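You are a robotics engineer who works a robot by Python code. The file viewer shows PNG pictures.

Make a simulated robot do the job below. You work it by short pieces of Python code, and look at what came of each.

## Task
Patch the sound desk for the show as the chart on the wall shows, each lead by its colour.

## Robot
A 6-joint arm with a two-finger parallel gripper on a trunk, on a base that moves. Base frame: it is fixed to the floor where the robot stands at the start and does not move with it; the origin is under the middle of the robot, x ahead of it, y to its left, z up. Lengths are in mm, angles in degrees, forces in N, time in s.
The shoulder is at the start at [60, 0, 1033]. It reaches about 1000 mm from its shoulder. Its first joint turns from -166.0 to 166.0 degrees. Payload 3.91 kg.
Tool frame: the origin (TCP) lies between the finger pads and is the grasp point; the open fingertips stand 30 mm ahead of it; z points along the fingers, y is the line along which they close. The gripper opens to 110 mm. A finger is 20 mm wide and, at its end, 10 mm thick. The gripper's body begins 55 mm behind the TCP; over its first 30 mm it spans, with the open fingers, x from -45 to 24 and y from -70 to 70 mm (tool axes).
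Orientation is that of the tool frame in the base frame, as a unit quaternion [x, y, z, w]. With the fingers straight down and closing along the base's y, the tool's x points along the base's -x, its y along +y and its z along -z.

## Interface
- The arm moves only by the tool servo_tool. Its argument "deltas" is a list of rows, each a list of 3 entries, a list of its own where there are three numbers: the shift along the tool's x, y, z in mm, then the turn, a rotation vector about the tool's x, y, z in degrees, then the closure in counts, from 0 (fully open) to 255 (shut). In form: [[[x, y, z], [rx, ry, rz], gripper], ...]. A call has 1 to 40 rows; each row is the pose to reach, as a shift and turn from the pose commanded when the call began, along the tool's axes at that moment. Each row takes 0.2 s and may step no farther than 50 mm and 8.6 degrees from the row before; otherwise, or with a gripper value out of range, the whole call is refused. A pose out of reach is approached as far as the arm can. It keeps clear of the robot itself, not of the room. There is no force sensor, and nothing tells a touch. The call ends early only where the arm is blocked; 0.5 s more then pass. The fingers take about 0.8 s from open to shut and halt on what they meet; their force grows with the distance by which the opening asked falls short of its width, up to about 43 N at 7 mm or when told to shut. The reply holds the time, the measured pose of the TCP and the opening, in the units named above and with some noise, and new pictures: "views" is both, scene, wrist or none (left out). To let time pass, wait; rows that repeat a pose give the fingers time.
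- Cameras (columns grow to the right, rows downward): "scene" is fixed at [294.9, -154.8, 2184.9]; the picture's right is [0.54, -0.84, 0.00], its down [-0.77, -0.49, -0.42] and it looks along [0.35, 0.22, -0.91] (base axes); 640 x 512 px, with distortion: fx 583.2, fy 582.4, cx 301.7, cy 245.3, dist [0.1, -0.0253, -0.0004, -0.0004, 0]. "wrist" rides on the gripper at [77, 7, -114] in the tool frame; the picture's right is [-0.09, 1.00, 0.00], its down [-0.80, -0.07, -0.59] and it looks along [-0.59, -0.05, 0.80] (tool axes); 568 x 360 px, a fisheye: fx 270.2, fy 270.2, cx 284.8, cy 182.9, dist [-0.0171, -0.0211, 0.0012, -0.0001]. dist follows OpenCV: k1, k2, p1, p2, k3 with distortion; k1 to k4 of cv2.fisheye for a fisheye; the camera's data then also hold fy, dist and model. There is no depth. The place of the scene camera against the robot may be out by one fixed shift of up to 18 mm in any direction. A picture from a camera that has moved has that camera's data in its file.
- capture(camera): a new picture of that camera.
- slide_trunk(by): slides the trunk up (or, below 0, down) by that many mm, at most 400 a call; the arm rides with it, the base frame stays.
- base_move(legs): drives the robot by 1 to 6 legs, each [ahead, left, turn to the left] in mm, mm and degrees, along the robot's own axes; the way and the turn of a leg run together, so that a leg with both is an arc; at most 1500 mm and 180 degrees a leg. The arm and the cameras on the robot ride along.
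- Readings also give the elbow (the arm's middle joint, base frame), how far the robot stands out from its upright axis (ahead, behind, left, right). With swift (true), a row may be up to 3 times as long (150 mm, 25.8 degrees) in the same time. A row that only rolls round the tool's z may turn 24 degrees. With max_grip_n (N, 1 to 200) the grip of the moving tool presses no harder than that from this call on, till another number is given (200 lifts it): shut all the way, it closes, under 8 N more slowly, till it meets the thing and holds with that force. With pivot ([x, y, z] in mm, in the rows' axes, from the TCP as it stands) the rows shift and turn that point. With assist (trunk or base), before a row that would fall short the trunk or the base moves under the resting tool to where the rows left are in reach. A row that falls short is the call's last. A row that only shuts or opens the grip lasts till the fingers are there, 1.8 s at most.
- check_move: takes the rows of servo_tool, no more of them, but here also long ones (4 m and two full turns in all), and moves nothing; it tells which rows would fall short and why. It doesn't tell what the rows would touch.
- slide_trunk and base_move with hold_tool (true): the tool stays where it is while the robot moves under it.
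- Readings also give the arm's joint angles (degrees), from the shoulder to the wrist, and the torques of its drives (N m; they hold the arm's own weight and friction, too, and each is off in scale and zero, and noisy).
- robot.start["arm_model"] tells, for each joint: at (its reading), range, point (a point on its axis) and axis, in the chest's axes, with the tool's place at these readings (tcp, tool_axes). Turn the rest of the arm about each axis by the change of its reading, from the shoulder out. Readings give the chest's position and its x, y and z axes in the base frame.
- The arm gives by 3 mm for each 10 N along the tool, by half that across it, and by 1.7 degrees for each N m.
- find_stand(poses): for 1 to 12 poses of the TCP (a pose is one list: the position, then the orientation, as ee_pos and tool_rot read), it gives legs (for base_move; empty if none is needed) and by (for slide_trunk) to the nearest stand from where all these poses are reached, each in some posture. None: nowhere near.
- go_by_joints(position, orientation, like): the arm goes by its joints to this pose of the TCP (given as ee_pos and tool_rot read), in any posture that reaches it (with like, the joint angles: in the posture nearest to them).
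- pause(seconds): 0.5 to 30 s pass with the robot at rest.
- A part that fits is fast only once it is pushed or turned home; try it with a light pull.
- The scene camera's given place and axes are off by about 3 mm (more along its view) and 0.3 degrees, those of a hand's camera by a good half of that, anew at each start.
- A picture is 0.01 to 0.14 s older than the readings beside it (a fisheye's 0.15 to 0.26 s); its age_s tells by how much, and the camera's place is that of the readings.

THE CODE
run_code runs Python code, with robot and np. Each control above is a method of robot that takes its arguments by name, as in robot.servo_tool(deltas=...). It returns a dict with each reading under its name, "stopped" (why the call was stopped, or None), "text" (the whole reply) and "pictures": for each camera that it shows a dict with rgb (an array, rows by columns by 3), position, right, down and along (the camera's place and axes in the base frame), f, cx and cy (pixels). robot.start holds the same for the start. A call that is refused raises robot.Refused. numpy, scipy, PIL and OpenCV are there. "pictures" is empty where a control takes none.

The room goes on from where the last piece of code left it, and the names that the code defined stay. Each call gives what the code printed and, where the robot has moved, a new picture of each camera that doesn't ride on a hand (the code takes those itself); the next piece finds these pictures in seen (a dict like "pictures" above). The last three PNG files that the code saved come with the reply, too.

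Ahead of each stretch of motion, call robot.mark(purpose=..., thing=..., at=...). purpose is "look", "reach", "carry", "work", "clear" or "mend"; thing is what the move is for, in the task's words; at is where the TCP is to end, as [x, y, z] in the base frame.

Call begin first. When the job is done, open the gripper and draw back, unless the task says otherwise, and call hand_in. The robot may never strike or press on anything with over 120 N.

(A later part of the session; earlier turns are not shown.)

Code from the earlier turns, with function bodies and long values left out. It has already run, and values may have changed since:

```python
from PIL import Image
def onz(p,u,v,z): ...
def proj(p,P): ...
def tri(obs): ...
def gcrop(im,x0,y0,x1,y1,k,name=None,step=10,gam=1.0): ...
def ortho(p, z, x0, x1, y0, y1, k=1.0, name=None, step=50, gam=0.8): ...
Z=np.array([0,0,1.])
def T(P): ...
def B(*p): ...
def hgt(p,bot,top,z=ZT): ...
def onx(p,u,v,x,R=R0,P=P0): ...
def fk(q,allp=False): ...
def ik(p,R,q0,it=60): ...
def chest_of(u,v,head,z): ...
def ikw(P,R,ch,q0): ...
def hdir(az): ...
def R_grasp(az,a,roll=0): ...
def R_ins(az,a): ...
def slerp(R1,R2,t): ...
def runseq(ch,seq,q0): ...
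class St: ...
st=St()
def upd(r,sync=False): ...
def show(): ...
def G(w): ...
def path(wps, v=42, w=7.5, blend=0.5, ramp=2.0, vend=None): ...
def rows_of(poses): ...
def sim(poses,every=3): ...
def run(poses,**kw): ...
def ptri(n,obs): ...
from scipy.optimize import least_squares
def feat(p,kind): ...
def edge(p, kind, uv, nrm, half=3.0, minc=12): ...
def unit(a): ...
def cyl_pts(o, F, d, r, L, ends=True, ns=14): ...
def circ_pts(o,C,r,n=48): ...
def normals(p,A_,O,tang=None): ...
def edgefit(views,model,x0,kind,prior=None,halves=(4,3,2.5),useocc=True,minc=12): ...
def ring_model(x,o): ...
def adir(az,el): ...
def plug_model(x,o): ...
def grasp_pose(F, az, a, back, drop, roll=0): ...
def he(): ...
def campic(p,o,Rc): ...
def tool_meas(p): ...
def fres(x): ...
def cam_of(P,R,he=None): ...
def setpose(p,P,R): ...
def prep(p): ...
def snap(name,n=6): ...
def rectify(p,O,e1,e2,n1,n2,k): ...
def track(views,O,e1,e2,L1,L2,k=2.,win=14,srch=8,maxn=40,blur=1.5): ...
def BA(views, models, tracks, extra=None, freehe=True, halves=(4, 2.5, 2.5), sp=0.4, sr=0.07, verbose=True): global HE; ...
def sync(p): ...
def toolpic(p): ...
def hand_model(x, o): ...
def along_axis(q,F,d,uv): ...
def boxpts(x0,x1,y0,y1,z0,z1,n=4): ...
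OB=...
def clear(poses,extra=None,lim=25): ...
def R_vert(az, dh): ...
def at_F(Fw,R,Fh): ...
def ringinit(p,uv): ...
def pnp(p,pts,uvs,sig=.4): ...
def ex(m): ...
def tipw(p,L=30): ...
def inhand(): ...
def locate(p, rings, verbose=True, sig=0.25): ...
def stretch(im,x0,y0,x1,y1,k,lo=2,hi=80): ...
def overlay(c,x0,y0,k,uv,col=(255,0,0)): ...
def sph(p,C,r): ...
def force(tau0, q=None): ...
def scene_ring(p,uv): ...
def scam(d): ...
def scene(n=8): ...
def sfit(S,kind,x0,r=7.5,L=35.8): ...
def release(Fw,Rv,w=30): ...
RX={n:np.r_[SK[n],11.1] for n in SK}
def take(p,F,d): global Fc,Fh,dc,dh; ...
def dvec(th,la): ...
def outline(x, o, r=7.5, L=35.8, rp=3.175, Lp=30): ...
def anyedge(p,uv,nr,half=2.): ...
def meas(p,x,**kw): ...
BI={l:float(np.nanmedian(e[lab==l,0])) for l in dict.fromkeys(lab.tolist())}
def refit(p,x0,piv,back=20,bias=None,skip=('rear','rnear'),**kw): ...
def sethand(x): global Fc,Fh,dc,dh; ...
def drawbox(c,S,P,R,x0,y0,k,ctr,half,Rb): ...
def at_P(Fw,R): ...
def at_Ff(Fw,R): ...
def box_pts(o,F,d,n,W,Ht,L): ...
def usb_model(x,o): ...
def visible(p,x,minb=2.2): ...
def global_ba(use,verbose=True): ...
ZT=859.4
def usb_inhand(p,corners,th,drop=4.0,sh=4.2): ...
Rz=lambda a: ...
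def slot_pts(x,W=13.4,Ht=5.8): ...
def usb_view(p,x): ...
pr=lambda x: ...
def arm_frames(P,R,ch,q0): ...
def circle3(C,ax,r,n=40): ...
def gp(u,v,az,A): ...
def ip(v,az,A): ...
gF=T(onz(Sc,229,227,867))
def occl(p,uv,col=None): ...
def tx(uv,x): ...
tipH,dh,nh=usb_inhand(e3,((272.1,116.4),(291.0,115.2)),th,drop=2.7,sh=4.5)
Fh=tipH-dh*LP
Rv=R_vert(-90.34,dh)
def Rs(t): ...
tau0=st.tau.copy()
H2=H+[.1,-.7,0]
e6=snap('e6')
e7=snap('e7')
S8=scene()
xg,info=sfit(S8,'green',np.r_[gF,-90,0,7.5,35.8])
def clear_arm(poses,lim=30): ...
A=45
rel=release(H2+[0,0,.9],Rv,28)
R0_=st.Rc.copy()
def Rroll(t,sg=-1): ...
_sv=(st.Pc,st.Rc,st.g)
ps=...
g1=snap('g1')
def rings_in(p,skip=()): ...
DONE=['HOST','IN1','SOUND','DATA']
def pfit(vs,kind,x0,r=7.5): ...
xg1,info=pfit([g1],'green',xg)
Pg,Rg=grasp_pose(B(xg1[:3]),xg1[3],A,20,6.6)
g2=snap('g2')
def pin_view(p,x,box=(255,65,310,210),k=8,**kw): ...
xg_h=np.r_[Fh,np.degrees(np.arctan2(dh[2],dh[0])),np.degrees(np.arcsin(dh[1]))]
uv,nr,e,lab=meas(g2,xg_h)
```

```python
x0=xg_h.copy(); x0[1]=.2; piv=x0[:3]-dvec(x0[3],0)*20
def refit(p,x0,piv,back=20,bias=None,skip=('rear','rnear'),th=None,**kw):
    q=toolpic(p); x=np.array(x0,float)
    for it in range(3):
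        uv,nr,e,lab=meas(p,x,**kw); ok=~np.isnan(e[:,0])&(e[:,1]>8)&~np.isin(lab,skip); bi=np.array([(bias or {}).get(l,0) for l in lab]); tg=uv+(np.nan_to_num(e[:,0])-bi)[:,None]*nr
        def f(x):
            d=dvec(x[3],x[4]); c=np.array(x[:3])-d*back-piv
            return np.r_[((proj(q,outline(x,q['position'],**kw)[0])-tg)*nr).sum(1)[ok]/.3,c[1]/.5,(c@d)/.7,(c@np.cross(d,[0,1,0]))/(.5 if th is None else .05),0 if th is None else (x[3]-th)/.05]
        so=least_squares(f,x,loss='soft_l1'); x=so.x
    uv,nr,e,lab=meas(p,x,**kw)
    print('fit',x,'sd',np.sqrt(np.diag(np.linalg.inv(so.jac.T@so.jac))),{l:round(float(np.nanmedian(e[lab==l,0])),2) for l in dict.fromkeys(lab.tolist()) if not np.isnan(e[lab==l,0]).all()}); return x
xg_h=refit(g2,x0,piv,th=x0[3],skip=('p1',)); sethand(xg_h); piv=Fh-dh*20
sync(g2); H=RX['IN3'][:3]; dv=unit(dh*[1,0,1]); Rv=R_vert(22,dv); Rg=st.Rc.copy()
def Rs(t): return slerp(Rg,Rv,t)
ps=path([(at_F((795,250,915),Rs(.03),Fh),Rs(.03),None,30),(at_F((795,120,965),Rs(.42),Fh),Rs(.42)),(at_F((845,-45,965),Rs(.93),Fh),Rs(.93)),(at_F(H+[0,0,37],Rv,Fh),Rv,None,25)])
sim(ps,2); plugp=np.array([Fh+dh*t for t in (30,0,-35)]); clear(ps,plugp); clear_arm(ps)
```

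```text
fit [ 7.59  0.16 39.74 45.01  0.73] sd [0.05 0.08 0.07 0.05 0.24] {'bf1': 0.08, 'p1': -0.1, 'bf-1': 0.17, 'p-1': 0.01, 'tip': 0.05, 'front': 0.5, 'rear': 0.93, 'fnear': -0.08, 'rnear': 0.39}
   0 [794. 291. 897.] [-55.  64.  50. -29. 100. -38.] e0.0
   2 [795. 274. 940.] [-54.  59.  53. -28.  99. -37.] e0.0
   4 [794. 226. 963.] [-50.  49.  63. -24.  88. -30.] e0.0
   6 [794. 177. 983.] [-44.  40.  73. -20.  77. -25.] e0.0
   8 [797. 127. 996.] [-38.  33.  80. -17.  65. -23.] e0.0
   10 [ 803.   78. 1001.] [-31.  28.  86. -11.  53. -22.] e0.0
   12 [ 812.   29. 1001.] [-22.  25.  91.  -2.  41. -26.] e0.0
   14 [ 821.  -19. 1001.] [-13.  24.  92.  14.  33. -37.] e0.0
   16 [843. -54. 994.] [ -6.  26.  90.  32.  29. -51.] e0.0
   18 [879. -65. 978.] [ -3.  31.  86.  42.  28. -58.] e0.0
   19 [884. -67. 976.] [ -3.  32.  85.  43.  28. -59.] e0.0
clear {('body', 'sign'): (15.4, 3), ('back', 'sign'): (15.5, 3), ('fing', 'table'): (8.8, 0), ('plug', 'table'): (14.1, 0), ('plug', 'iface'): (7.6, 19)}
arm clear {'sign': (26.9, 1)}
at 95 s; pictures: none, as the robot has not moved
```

```python
robot.mark(purpose='carry',thing='green lead, plug to interface IN 3',at=at_F(H,Rv,Fh).round().tolist())
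run(ps)
g3=snap('g3'); print('readings tip',tipw(g3)); locate(g3,rings_in(g3,DONE))
x3=refit(g3,xg_h,piv,bias=BI)
print('tip',tipw(g3),'socket',H)
gcrop(g3['rgb'],0,0,568,360,2,'a.png',20,.8)
Image.fromarray(np.hstack([pin_view(p,xg_h,(255,50,310,210),7) for p in (g2,g3)])).save('b.png')
```

```text
t 100.2 TCP(table) [883.35 -67.48 973.7 ] meas-cmd [-0.66 -0.81 -2.38] rot [ 0.34 -0.08 -0.01] w 13.9 stopped None
   q [ -2.7  32.3  85.   43.7  27.9 -59.7] tau [ -0.73 -19.88  -6.45  -0.37  -0.27   0.  ] chest [230.74 -30.18 977.3 ]
readings tip (array([904.37, -57.95, 910.74]), array([-0.01,  0.02, -1.  ]))
locate [-0.8  -0.93 -0.77] [-0.08  0.15 -0.04] [(np.int64(48), 0.1), (np.int64(48), 0.08), (np.int64(43), 0.1), (np.int64(48), 0.1), (np.int64(48), 0.04)]
fit [ 8.17  0.26 40.27 45.36  0.14] sd [0.19 0.07 0.49 0.52 0.27] {'bf1': 0.31, 'p1': -0.32, 'bf-1': 0.34, 'p-1': 0.24, 'tip': 0.2, 'front': -0.33, 'rear': -0.22}
tip (array([903.41, -58.98, 909.9 ]), array([-0.01,  0.02, -1.  ])) socket [905.03 -58.01 905.61]
at 100 s; pictures: scene, a.png, b.png
```

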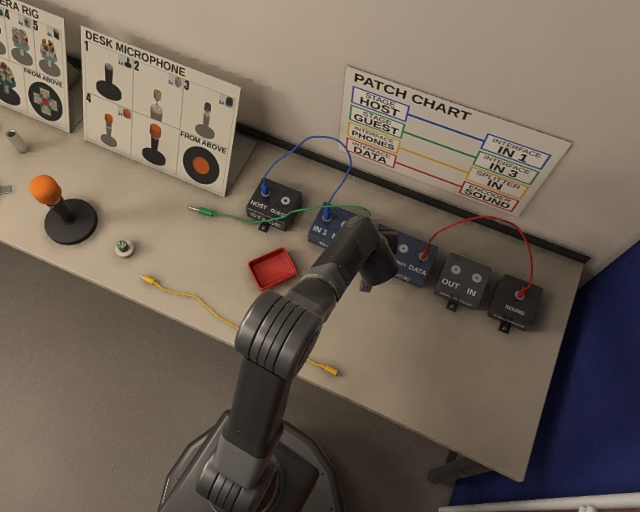

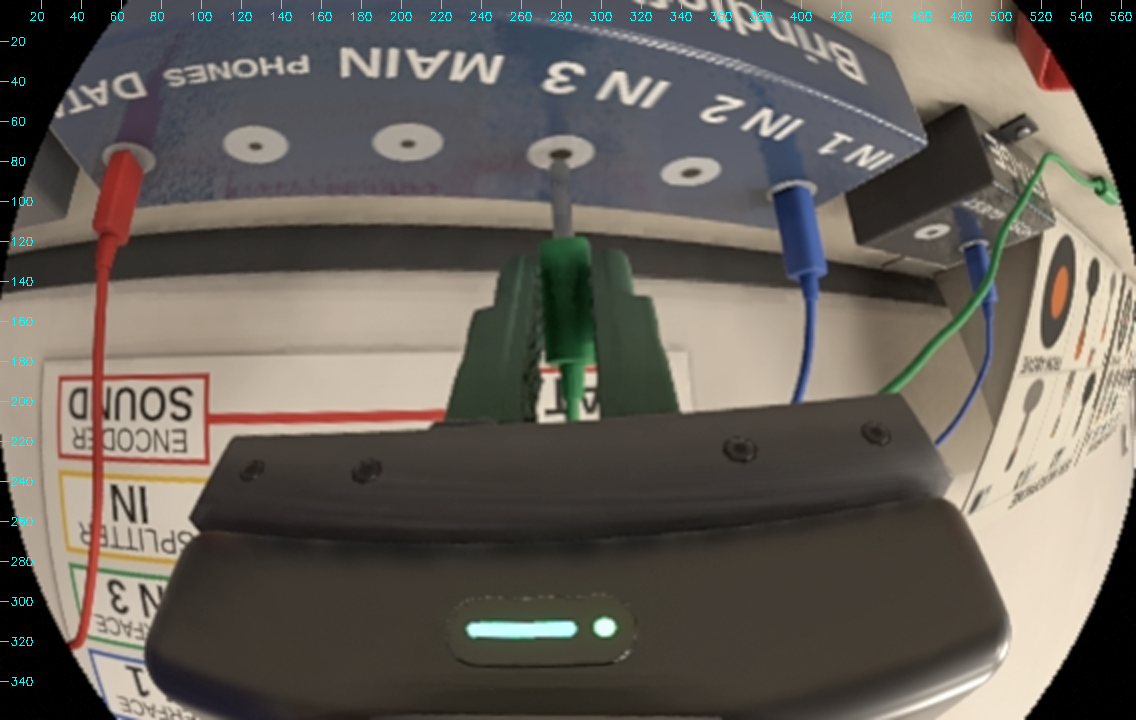

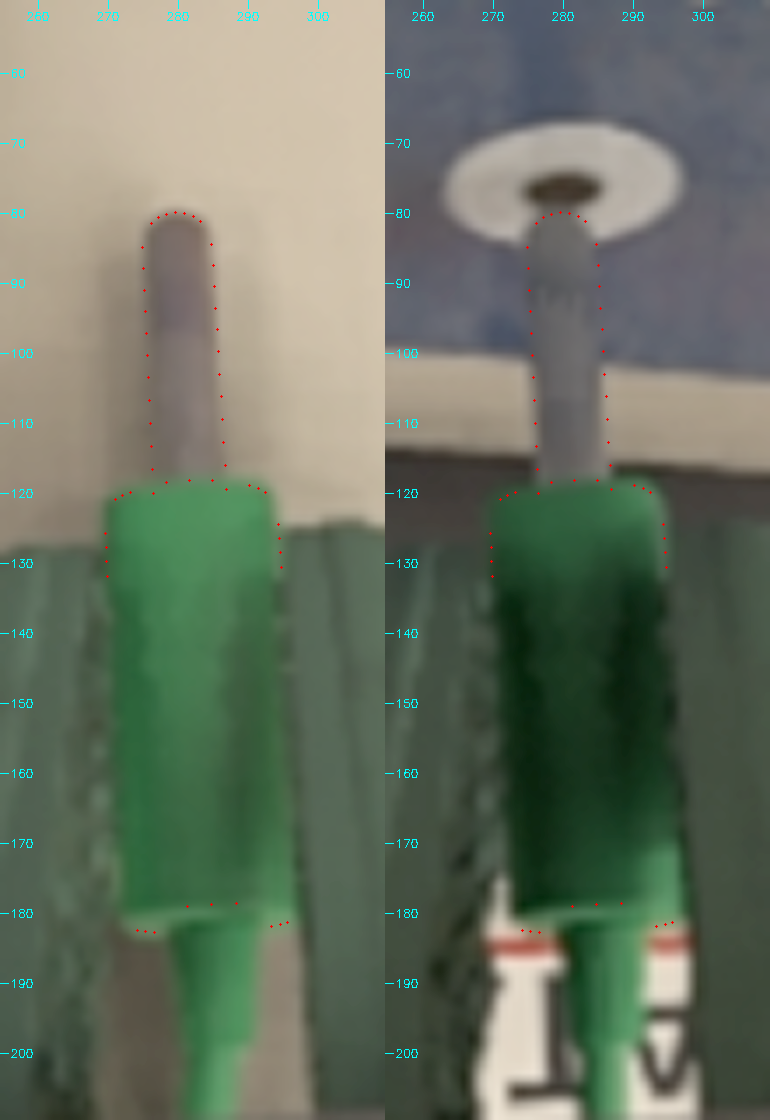

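```python
xx=xg_h.copy(); xx[4]=.3; sethand(xx); sync(g3); tau0=st.tau.copy(); Rv=R_vert(22,dh)
robot.mark(purpose='work',thing='green plug, push into interface IN 3',at=at_F(H,Rv,Fh).round().tolist())
run([(at_F(H+[0,0,30+dz],Rv,Fh),Rv,255) for dz in (2,-1,-4,-8)]); print(force(tau0))
g4=snap('g4'); locate(g4,rings_in(g4,DONE+['IN3'])); print('tip',tipw(g4),'socket',H)
Image.fromarray(np.hstack([pin_view(p,xg_h,(255,50,310,210),7) for p in (g3,g4)])).save('b.png')
```

```text
t 101.4 TCP(table) [884.55 -66.02 960.8 ] meas-cmd [ 0.61  0.48 -0.28] rot [ 0.24 -0.54  0.18] w 13.9 stopped None
   q [ -2.9  33.3  85.6  46.5  25.9 -63. ] tau [ -0.71 -19.    -5.39  -0.1    0.28  -0.06] chest [230.91 -30.4  977.3 ]
[ 1.42 -0.22  1.39]
locate [-0.27 -0.2   1.75] [-0.04 -0.01 -0.27] [(np.int64(48), 0.11), (np.int64(48), 0.12), (np.int64(48), 0.08), (np.int64(48), 0.06)]
tip (array([905.76, -57.29, 900.43]), array([ 0.01,  0.  , -1.  ])) socket [905.03 -58.01 905.61]
at 101 s; pictures: scene, b.png
```

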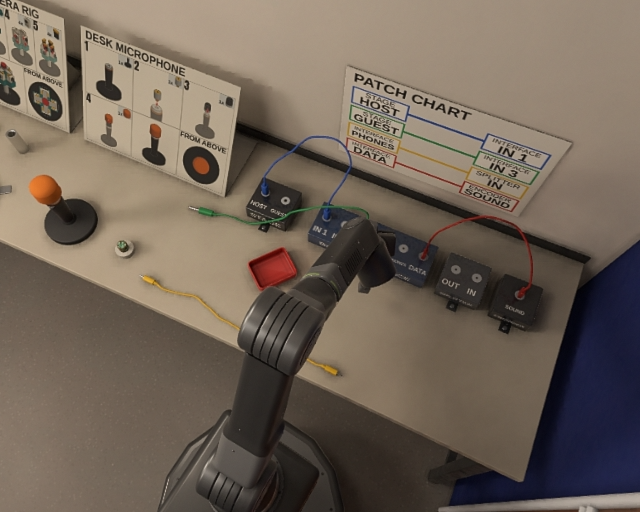

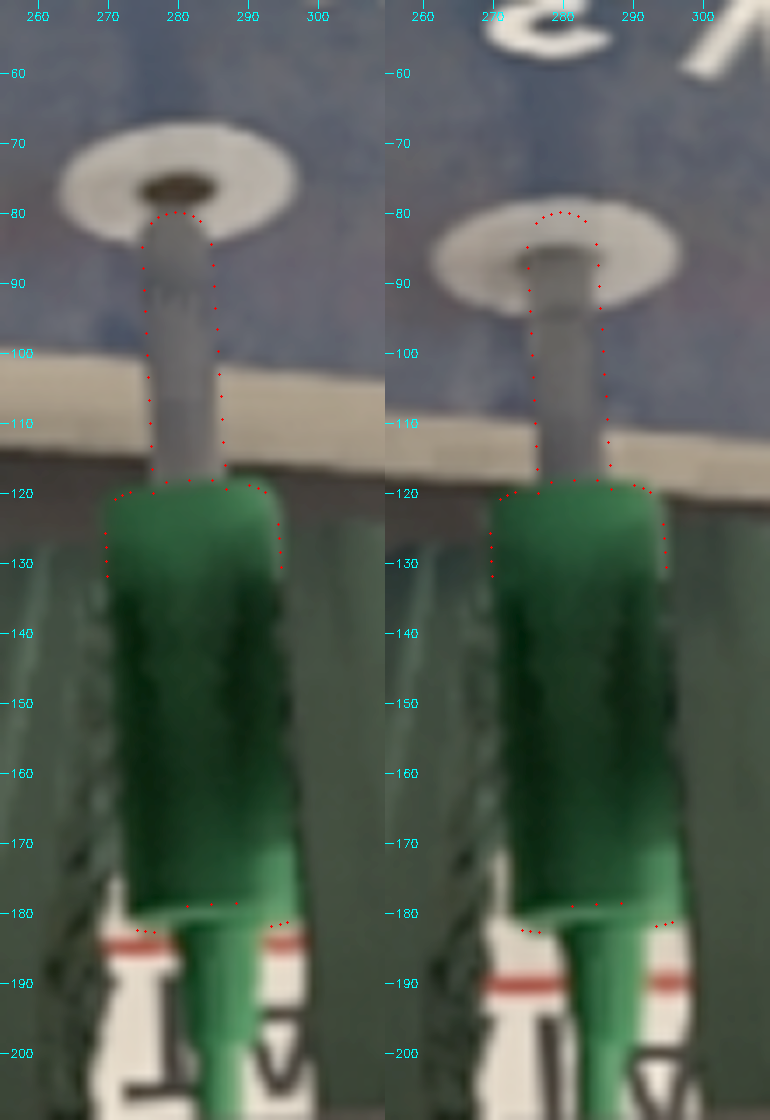

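```python
H2=H+[.2,.2,0]
run(path([(at_F(H2+[0,0,3],Rv,Fh),Rv,None,7),(at_F(H2+[0,0,-9],Rv,Fh),Rv,None,3.2)],ramp=1)); print(force(tau0))
g5=snap('g5'); locate(g5,rings_in(g5,DONE+['IN3'])); print('front',tipw(g5,0),'socket',H)
def seat(p,x,r=7.5):
    c=gcrop(p['rgb'],250,95,315,190,9,None,10,.6); q=toolpic(p)
    overlay(c,250,95,9,proj(q,circle3(Fh,dh,11.1,40)),(0,255,255)); return c
Image.fromarray(seat(g5,None)).save('b.png')
```

```text
t 103.1 TCP(table) [885.19 -67.32 938.1 ] meas-cmd [ 1.04 -1.01  8.02] rot [ 0.17 -1.02 -0.13] w 13.9 stopped None
   q [ -2.2  35.7  86.1  52.4  24.1 -69.8] tau [ 0.02 -9.57  1.   -0.7   1.16 -0.09] chest [230.2  -31.21 977.7 ]
[ 2.46  0.91 17.1 ]
locate [-0.64 -0.12 -0.59] [-0.1   0.06  0.01] [(np.int64(48), 0.12), (np.int64(48), 0.1), (np.int64(48), 0.16)]
front (array([905.63, -57.53, 905.3 ]), array([ 0.02,  0.  , -1.  ])) socket [905.03 -58.01 905.61]
at 103 s; pictures: scene, b.png
```

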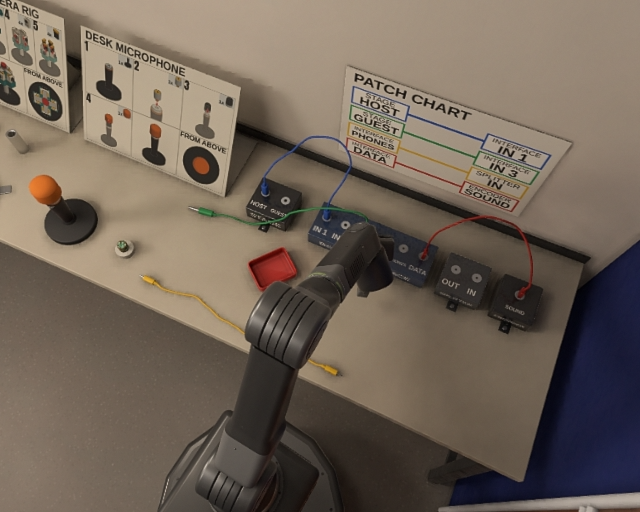

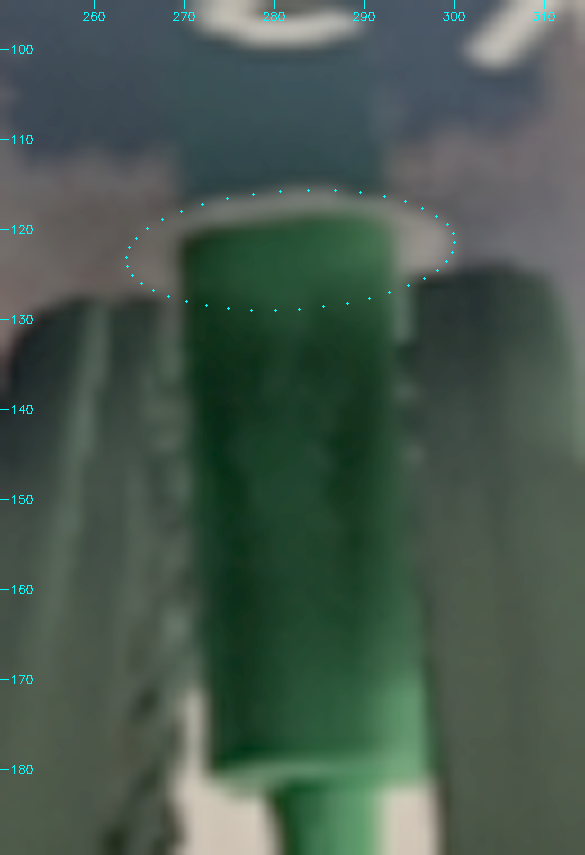

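```python
run([(at_F(H2+[0,0,dz],Rv,Fh),Rv,255) for dz in (-3.5,1.8)]); print(force(tau0))
g6=snap('g6'); Image.fromarray(np.hstack([seat(p,None) for p in (g5,g6)])).save('b.png')
S9=scene(); gcrop(S9['rgb'],175,165,385,250,7,'a.png',10,.7)
Fr=T(onz(S9,198,210,867)); Rr=T(onz(S9,212,213.5,867)); az=np.degrees(np.arctan2(*(Fr-Rr)[[1,0]])); print(Fr,Rr,az)
xg,info=sfit(S9,'green',np.r_[Fr,az,0,7.5,35.8]); print(xg,info)
```

```text
t 103.8 TCP(table) [885.53 -65.45 939.5 ] meas-cmd [ 1.39  0.86 -1.38] rot [-0.1  -0.06 -0.06] w 13.9 stopped None
   q [ -2.7  35.4  86.   49.   24.5 -66.1] tau [ -1.61 -24.63  -8.91   0.07  -0.25  -0.01] chest [231.98 -29.94 977.3 ]
[ 1.5  -1.62 -8.12]
[808.63 353.57 867.  ] [814.41 316.6  867.  ] 98.87852932522405
[809.7  350.87 867.2   97.22  -0.     7.62  35.5 ] [(40, 0.07)]
at 104 s; pictures: scene, b.png, a.png
```

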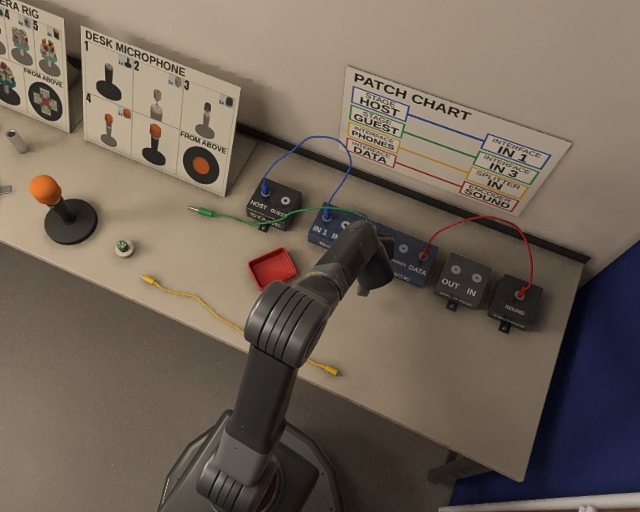

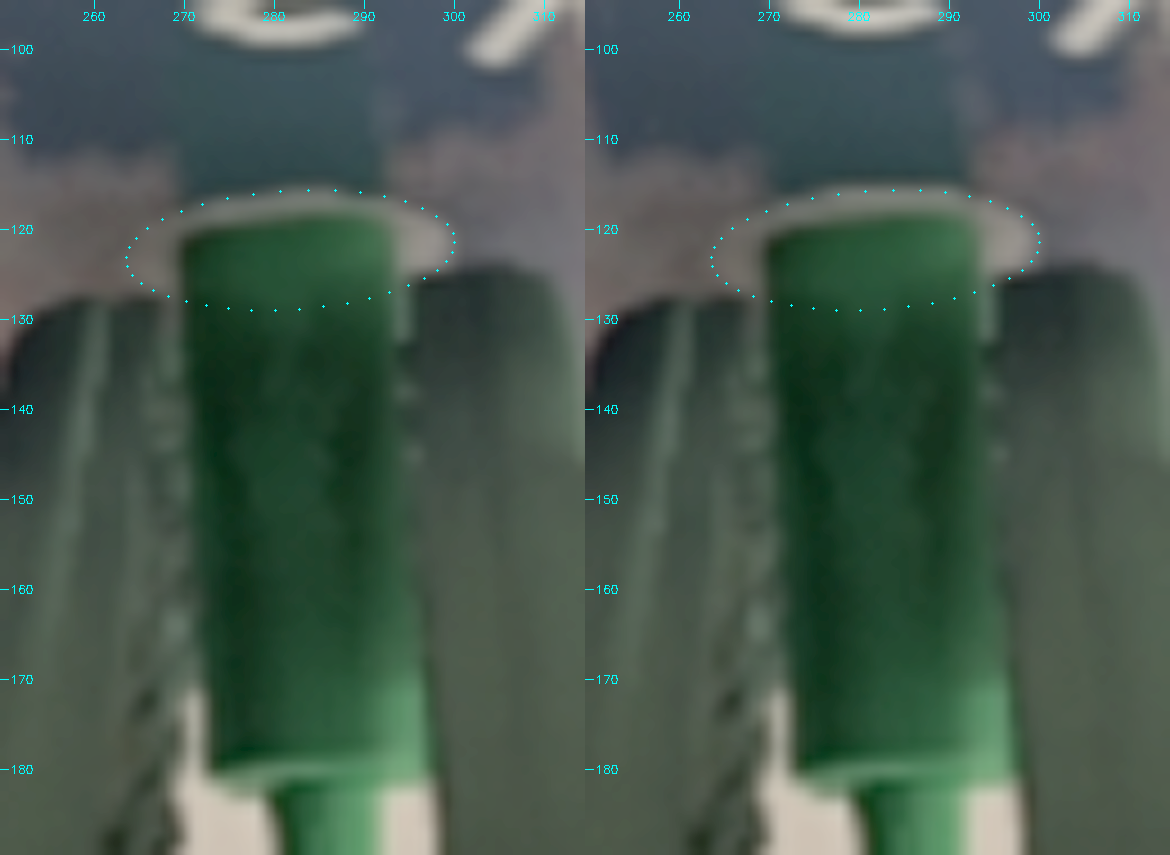

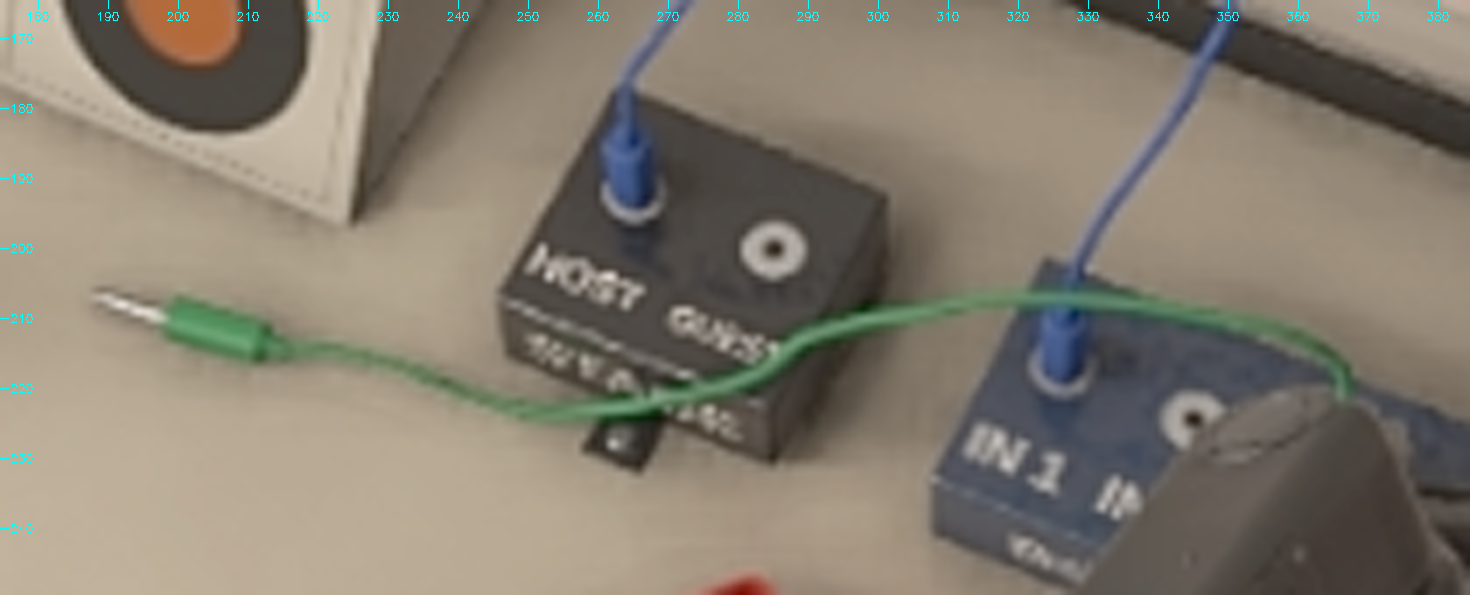

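```python
A=43
Pg,Rg=grasp_pose(B(xg[:3]),xg[3],A,20,6.6)
rel=release(H2+[0,0,-.5],Rv,28)
_sv=(st.Pc,st.Rc,st.g); st.Pc,st.Rc,st.g=rel[-1]; R0_=st.Rc.copy()
def Rs(t): return slerp(R0_,Rg,t)
ps=path([(st.Pc-hdir(22)*45+Z*35,Rs(.03),None,28),(B(775,40,1000),Rs(.42),G(32)),(B(785,230,985),Rs(.9)),(Pg+B(-2,-8,40),Rg,None,28)])
st.Pc,st.Rc,st.g=_sv
OB['in3 plug']=(895,915,-68,-48,905,960)
sim(ps); clear(ps[2:]+[(Pg,Rg)]); clear_arm(ps+[(Pg,Rg)])
robot.mark(purpose='clear',thing='green plug in interface IN 3',at=ps[2][0].round().tolist())
run(rel+ps[:3])
robot.mark(purpose='reach',thing='green lead, second plug',at=Pg.round().tolist())
run(ps[3:])
DONE.append('IN3')
h1=snap('h1'); gcrop(h1['rgb'],0,0,568,360,2,'a.png',20,.8)
xg1,info=pfit([h1],'green',xg); print(xg1,info)
```

```text
0 [879. -68. 943.] [ -3.  34.  87.  48.  25. -65.] e0.0
   3 [833. -67. 977.] [ -4.  27.  92.  35.  29. -42.] e0.0
   6 [804. -12. 989.] [-13.  24.  93.  19.  37.  -2.] e0.0
   9 [783.  45. 996.] [-19.  24.  90.  17.  48.  25.] e0.0
   12 [779. 110. 994.] [-24.  27.  83.  23.  58.  46.] e0.0
   15 [782. 178. 989.] [-27.  32.  77.  31.  64.  65.] e0.0
   18 [791. 245. 972.] [-30.  38.  72.  41.  64.  79.] e0.0
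   21 [810. 305. 933.] [-33.  46.  66.  47.  62.  86.] e0.0
   22 [812. 310. 929.] [-33.  47.  65.  47.  61.  87.] e0.0
clear {('fing', 'in3 plug'): (21.5, 0), ('body', 'sign'): (4.3, 21), ('back', 'sign'): (16.8, 21), ('body', 'stage'): (7.8, 21), ('back', 'host plug'): (12.2, 21), ('fing', 'table'): (1.1, 21), ('fing', 'sign'): (24.9, 21)}
arm clear {}
t 105.7 TCP(table) [845.86 -74.14 968.7 ] meas-cmd [-0.49  2.59 -0.61] rot [ 0.28 -0.45 -0.2 ] w 28.6 stopped None
   q [ -2.1  29.   90.5  42.8  27.1 -55.9] tau [ -0.26 -17.32  -6.53  -0.38  -0.18  -0.1 ] chest [230.55 -30.05 978.5 ]
t 110.8 TCP(table) [813.35 308.68 929.5 ] meas-cmd [ 1.48 -1.31  0.14] rot [-0.08 -0.18  0.14] w 30.8 stopped None
   q [-33.   47.   65.3  47.4  61.5  86.7] tau [ -0.72 -24.26  -6.96   0.04   0.16  -0.02] chest [231.08 -29.11 978.4 ]
[808.29 350.13 866.9   97.73  -0.     7.17  35.55] [(40, 0.07)]
at 111 s; pictures: scene, a.png
```

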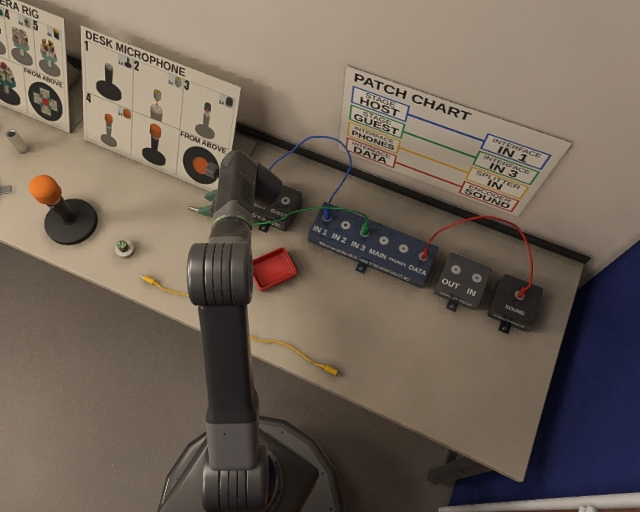

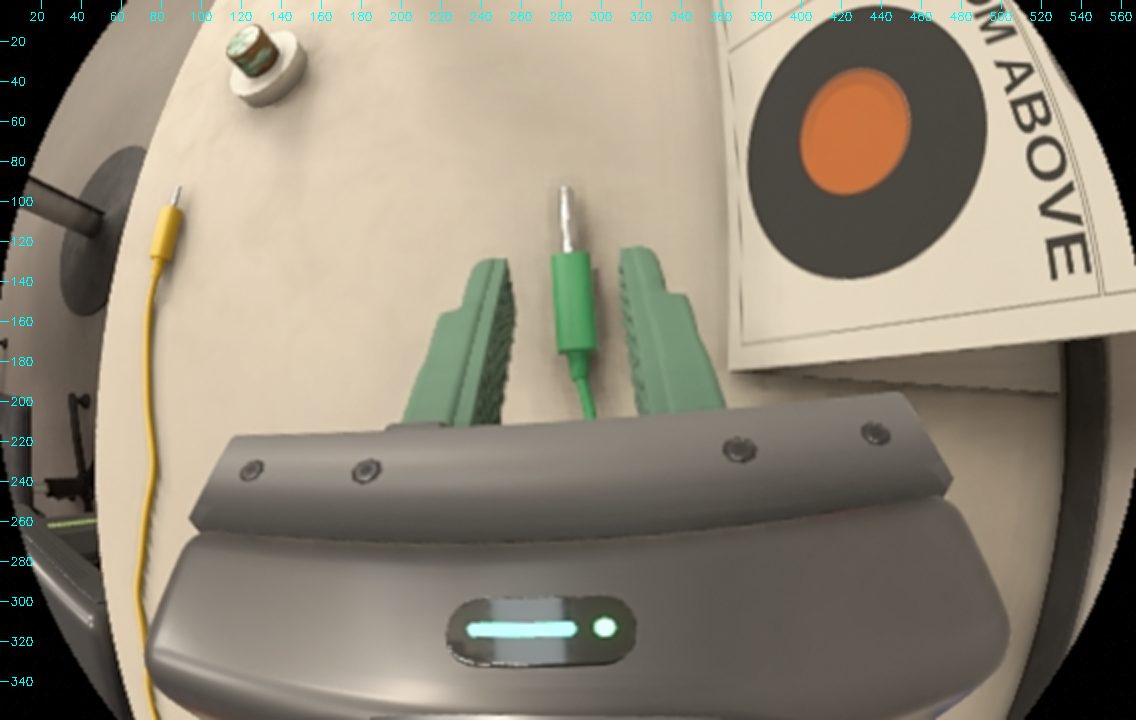

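```python
sync(h1)
Pg,Rg=grasp_pose(B(xg1[:3]),xg1[3],A,20,6.8)
run(path([(Pg-hdir(xg1[3])*2+Z*14,Rg,None,25),(Pg,Rg,None,14)])+[(Pg,Rg,255),(Pg,Rg,255)])
h2=snap('h2'); print('readings',T(h2['Pm']),'target',T(Pg))
Pe=(h2['Pm']+Pg)/2; setpose(h2,Pe,slerp(h2['Rm'],Rg,.5))
take(h2,B(xg1[:3]),adir(xg1[3],0))
x0=np.r_[Fh,np.degrees(np.arctan2(dh[2],dh[0])),0]; x0[1]=.2; piv=x0[:3]-dvec(x0[3],0)*20
xh=refit(h2,x0,piv,th=x0[3]); sethand(xh); piv=Fh-dh*20
Image.fromarray(np.hstack([pin_view(g2,xg_h),pin_view(h2,xh)])).save('b.png')
gcrop(h2['rgb'],0,0,568,360,2,'a.png',20,.8)
```

```text
t 113.1 TCP(table) [811.88 318.96 889.2 ] meas-cmd [-0.87  1.67  0.34] rot [-0.08 -0.15 -0.01] w 13.7 stopped None
   q [-33.6  50.7  65.6  49.   58.8  83.5] tau [ -0.22 -25.59  -6.33   0.07   0.29  -0.05] chest [231.2  -28.93 978.4 ]
readings [811.27 317.71 889.12] target [812.75 317.29 888.86]
in hand [ 8.98  0.69 38.54] [0.73 0.   0.68] 42.95520869463413 range 163.63656193464757
fit [ 9.13 -0.11 38.7  42.96  0.46] sd [0.07 0.06 0.08 0.05 0.26] {'bf1': -0.15, 'p1': -0.08, 'bf-1': -0.31, 'tip': -0.15, 'front': 0.39, 'rear': 0.59, 'fnear': -0.38, 'rnear': -0.55}
at 113 s; pictures: scene, b.png, a.png
```

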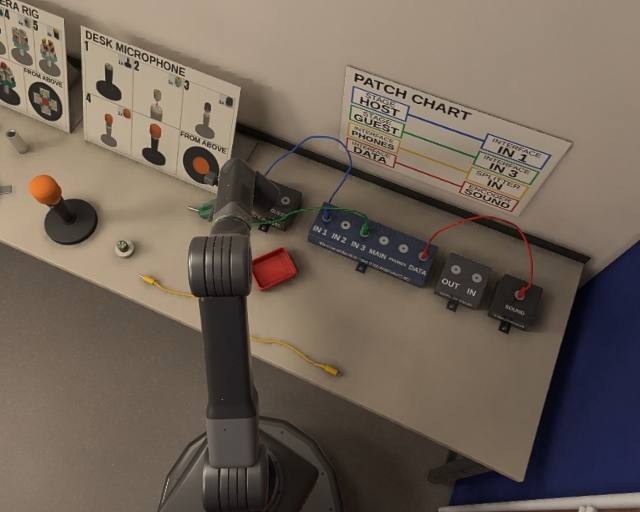

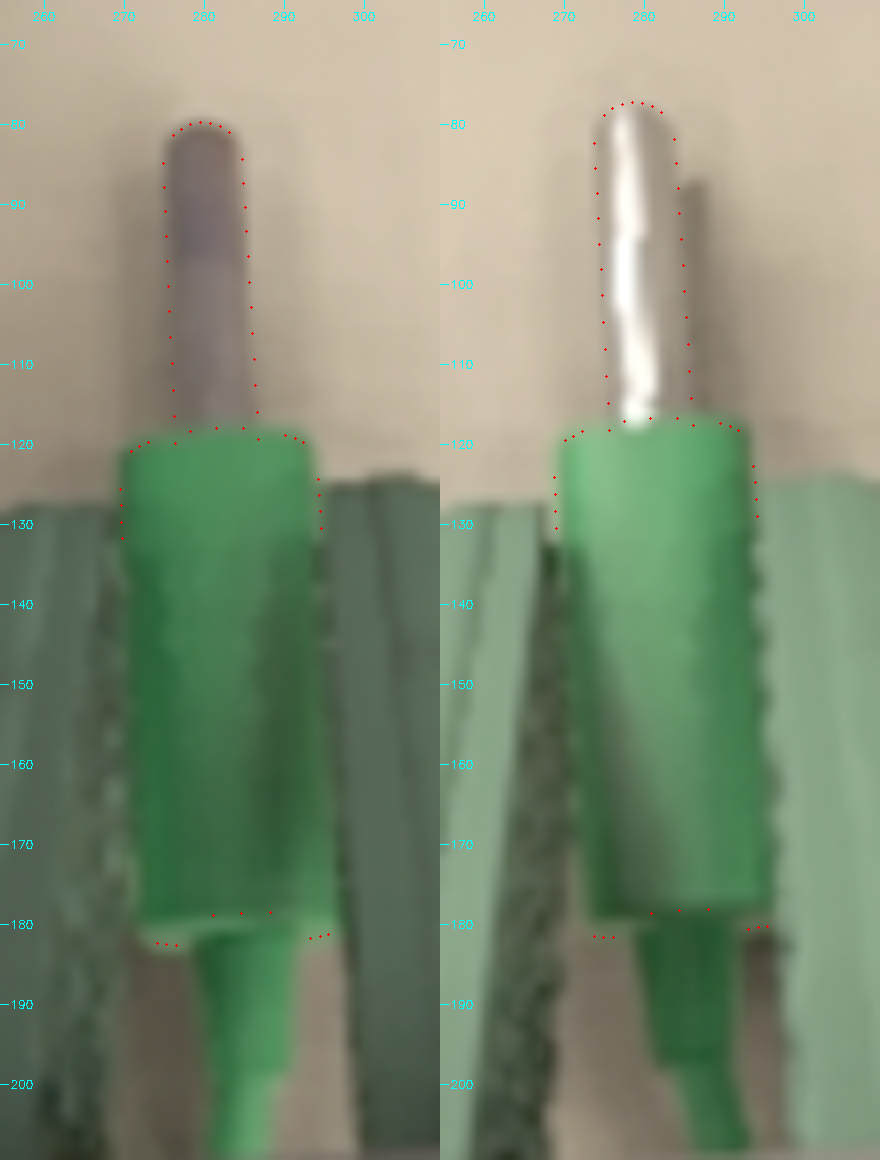

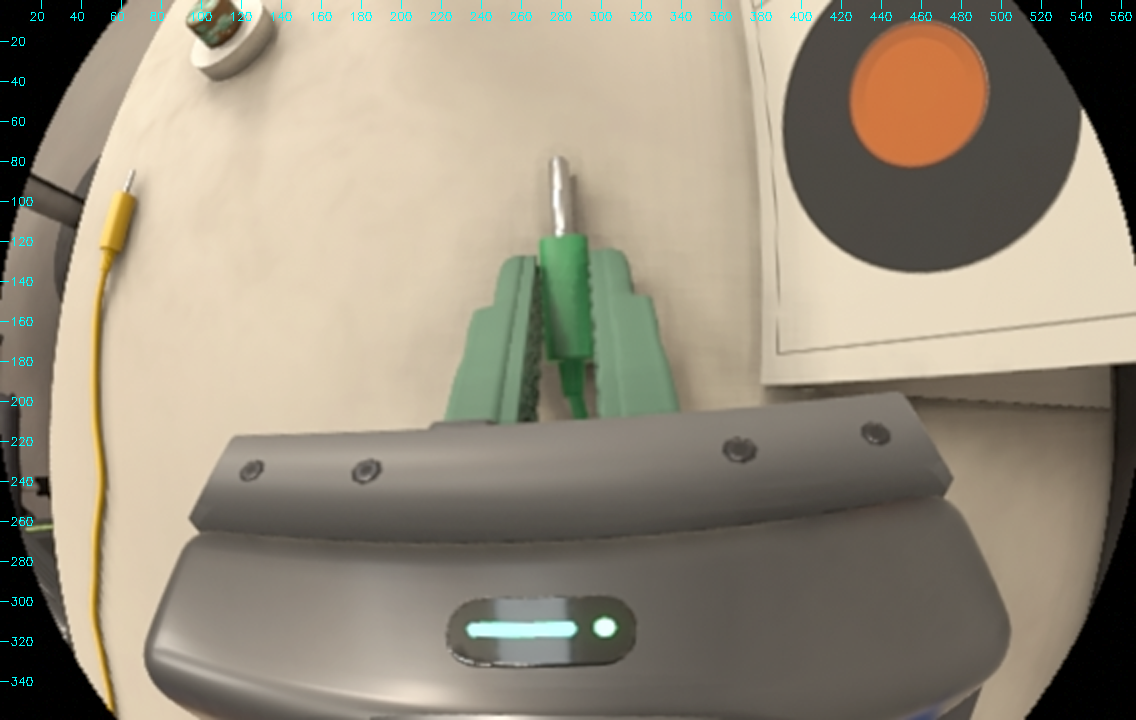

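```python
sync(h2); H=RX['GUEST'][:3]; dv=unit(dh*[1,0,1]); Rg=st.Rc.copy(); plugp=np.array([Fh+dh*t for t in (30,0,-35,-60)])
def plan(az):
    Rv=R_vert(az,dv); Rs=lambda t:slerp(Rg,Rv,t)
    return Rv,path([(at_F((802,340,915),Rs(.03),Fh),Rs(.03),None,30),(at_F((795,255,965),Rs(.5),Fh),Rs(.5)),(at_F((850,165,965),Rs(.95),Fh),Rs(.95)),(at_F(H+[0,0,37],Rv,Fh),Rv,None,22)])
for az in (-8,40):
    Rv,ps=plan(az); print(az); sim(ps,2); fin=[(at_F(H,Rv,Fh),Rv)]; clear(ps+fin,plugp); clear_arm(ps+fin)
```

```text
-8
   0 [811. 316. 896.] [-34.  50.  66.  48.  59.  84.] e0.0
   2 [806. 306. 938.] [-34.  45.  66.  43.  61.  86.] e0.0
   4 [803. 288. 958.] [-36.  42.  68.  31.  61.  85.] e0.0
   6 [799. 270. 975.] [-39.  38.  70.  19.  59.  83.] e0.0
   8 [797. 252. 990.] [-41.  35.  74.   8.  56.  81.] e0.0
   10 [801. 232. 998.] [-43.  33.  78.  -5.  52.  79.] e0.0
   12 [ 808.  211. 1001.] [-44.  31.  84. -19.  45.  80.] e0.0
   14 [ 819.  190. 1000.] [-44.  31.  91. -36.  38.  84.] e0.0
   16 [834. 171. 997.] [-41.  31.  97. -58.  31.  93.] e0.0
   18 [866. 161. 984.] [-37.  35.  97. -72.  27. 100.] e0.0
   20 [884. 158. 976.] [-35.  37.  95. -78.  26. 102.] e0.0
clear {('body', 'stage'): (13.2, 0), ('body', 'sign'): (4.9, 0), ('back', 'sign'): (17.3, 0), ('back', 'host plug'): (16.1, 0), ('fing', 'table'): (7.5, 0), ('plug', 'table'): (14.0, 0), ('plug', 'stage'): (-15.6, 21), ('fing', 'host plug'): (11.8, 21), ('fing', 'blue arch'): (15.6, 20), ('plug', 'blue arch'): (8.7, 20), ('fing', 'stage'): (5.8, 21)}
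arm clear {}
40
   0 [811. 316. 896.] [-34.  50.  66.  49.  59.  84.] e0.0
   2 [807. 305. 938.] [-34.  45.  66.  44.  61.  83.] e0.0
   4 [804. 289. 954.] [-34.  42.  68.  38.  60.  74.] e0.0
   6 [802. 273. 968.] [-35.  39.  70.  32.  58.  64.] e0.0
   8 [799. 257. 981.] [-36.  36.  73.  27.  55.  54.] e0.0
   10 [799. 240. 992.] [-36.  33.  77.  22.  51.  43.] e0.0
   12 [803. 222. 998.] [-36.  31.  80.  19.  45.  31.] e0.0
   14 [811. 202. 999.] [-35.  29.  83.  18.  39.  16.] e0.0
   16 [820. 183. 999.] [-33.  28.  86.  20.  32.  -1.] e0.0
   18 [829. 163. 999.] [-29.  28.  88.  27.  27. -24.] e0.0
   20 [851. 148. 992.] [-26.  30.  86.  37.  26. -45.] e0.0
   22 [884. 141. 978.] [-23.  34.  82.  43.  26. -57.] e0.0
   23 [889. 140. 976.] [-23.  35.  81.  44.  26. -58.] e0.0
clear {('body', 'stage'): (13.1, 0), ('body', 'sign'): (5.0, 0), ('back', 'sign'): (17.4, 0), ('back', 'host plug'): (16.2, 0), ('fing', 'table'): (7.7, 0), ('plug', 'table'): (14.3, 0), ('plug', 'stage'): (-15.6, 24), ('body', 'blue arch'): (4.9, 24), ('fing', 'blue arch'): (0.6, 23), ('back', 'blue arch'): (18.9, 24), ('fing', 'host plug'): (22.8, 24), ('plug', 'blue arch'): (8.3, 23), ('body', 'in1 plug'): (12.0, 24), ('fing', 'stage'): (5.8, 24)}
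arm clear {}
at 113 s; pictures: none, as the robot has not moved
```

```python
Rv,ps=plan(-8)
robot.mark(purpose='carry',thing='green lead, plug to stage GUEST',at=at_F(H,Rv,Fh).round().tolist())
run(ps)
h3=snap('h3'); print('readings tip',tipw(h3)); locate(h3,rings_in(h3,DONE))
x3=refit(h3,xh,piv,bias=BI)
print('tip',tipw(h3),'socket',H)
gcrop(h3['rgb'],0,0,568,360,2,'a.png',20,.8)
Image.fromarray(np.hstack([pin_view(p,xh,(255,50,310,210),7) for p in (h2,h3)])).save('b.png')
```

```text
t 117.7 TCP(table) [884.19 158.04 974.5 ] meas-cmd [-0.3   0.4  -1.11] rot [ 0.04  0.26 -0.37] w 13.7 stopped None
   q [-35.2  37.3  95.2 -76.5  26.2 101.5] tau [ -0.02 -20.74  -5.88  -0.55   0.3   -0.04] chest [230.88 -29.08 978.5 ]
readings tip (array([905.47, 155.89, 912.59]), array([-0.  ,  0.01, -1.  ]))
locate [ 0.14 -0.43 -0.04] [ 0.01  0.03 -0.04] [(np.int64(48), 0.05), (np.int64(48), 0.06), (np.int64(48), 0.09)]
fit [ 9.21  0.26 39.77 44.95  0.38] sd [0.18 0.07 0.45 0.5  0.29] {'bf1': -0.49, 'p1': -0.23, 'bf-1': -0.19, 'p-1': 0.35, 'tip': 0.15, 'front': -0.43, 'rear': -0.34, 'fnear': -1.01, 'rnear': 1.28}
tip (array([905.57, 155.45, 912.54]), array([-0.  ,  0.01, -1.  ])) socket [906.35 154.46 905.56]
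at 118 s; pictures: scene, a.png, b.png
```

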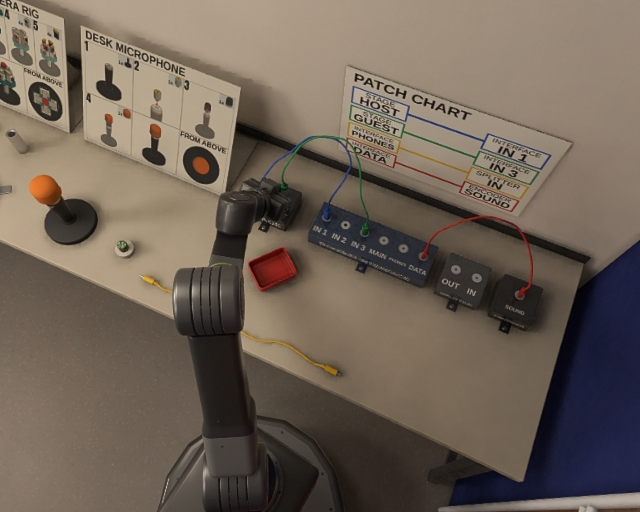

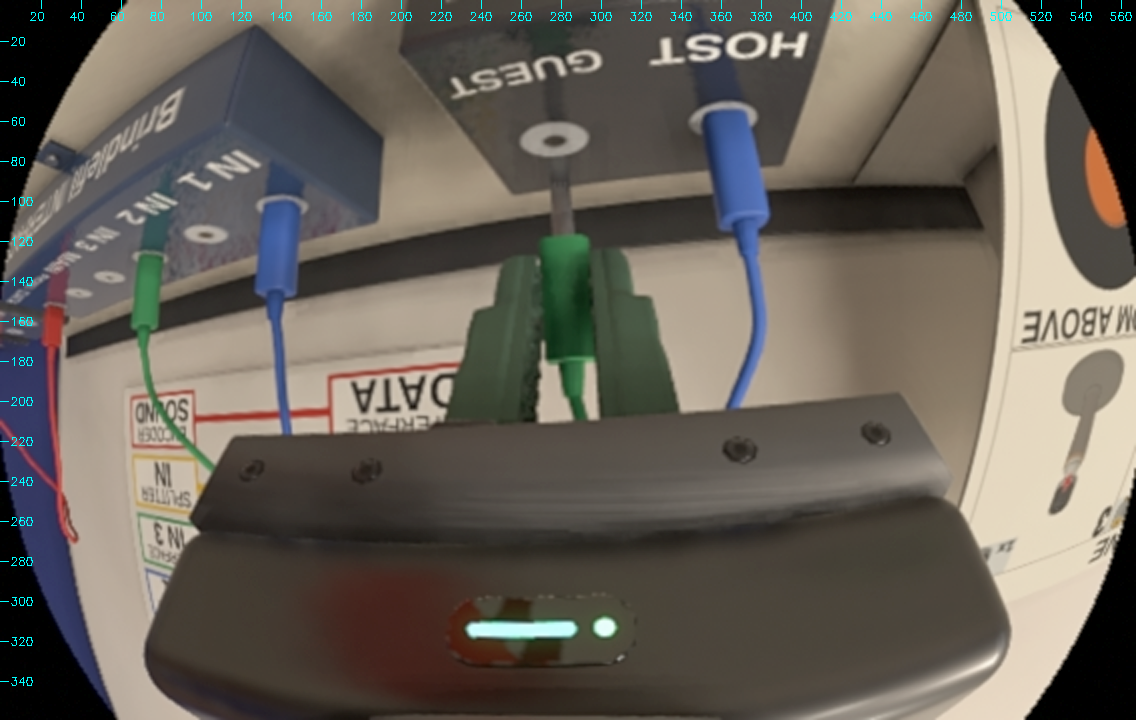

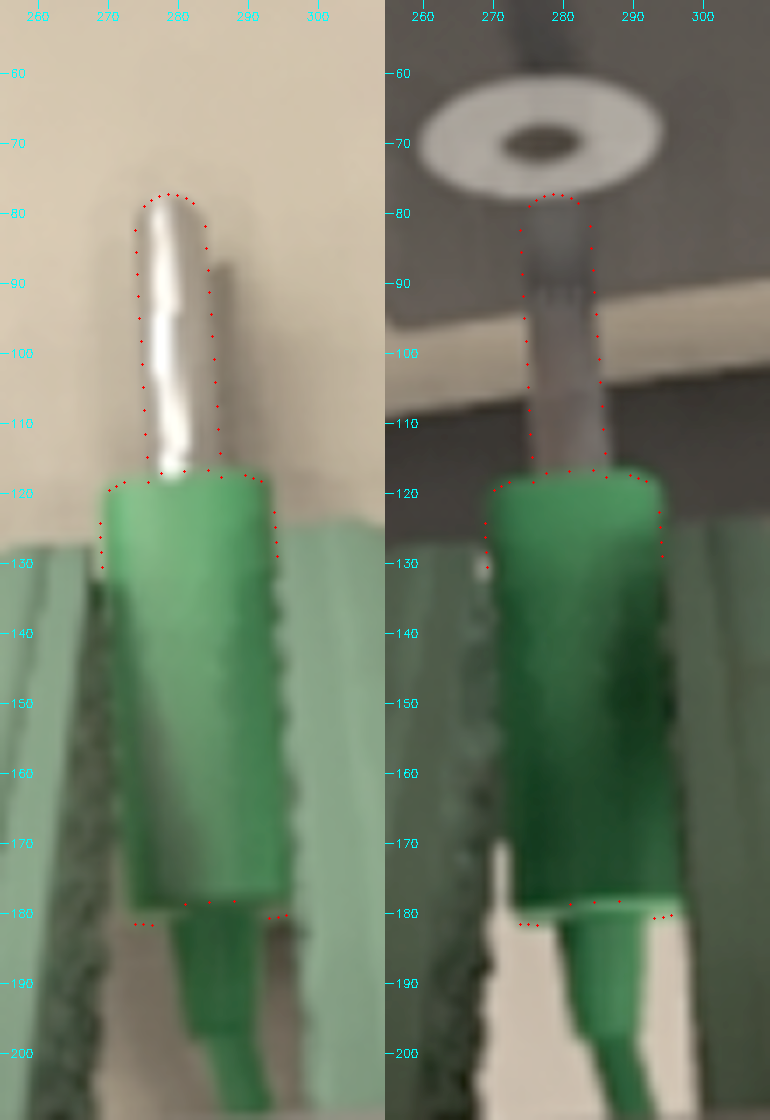

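```python
xx=xh.copy(); xx[1]=.2; xx[4]=.35; sethand(xx); sync(h3); tau0=st.tau.copy(); Rv=R_vert(-8,dh)
robot.mark(purpose='work',thing='green plug, push into stage GUEST',at=at_F(H,Rv,Fh).round().tolist())
run([(at_F(H+[0,0,30+dz],Rv,Fh),Rv,255) for dz in (4,1,-2,-5,-8.5)]); print(force(tau0))
h4=snap('h4'); locate(h4,rings_in(h4,DONE+['GUEST'])); print('tip',tipw(h4),'socket',H)
Image.fromarray(np.hstack([pin_view(p,xh,(255,50,310,210),7) for p in (h3,h4)])).save('b.png')
```

```text
t 119.6 TCP(table) [883.88 157.18 960.5 ] meas-cmd [-0.6  -0.36  0.39] rot [ 0.15 -0.17  0.05] w 13.7 stopped None
   q [-34.3  38.7  96.3 -82.4  25.1 106.7] tau [ -0.55 -20.24  -6.4   -0.74   0.27   0.03] chest [230.67 -29.16 978.4 ]
[-1.69 -1.33  0.8 ]
locate [-0.3  -0.07 -0.86] [0.07 0.02 0.06] [(np.int64(48), 0.08), (np.int64(48), 0.08)]
tip (array([906.05, 154.82, 897.92]), array([ 0.,  0., -1.])) socket [906.35 154.46 905.56]
at 120 s; pictures: scene, b.png
```

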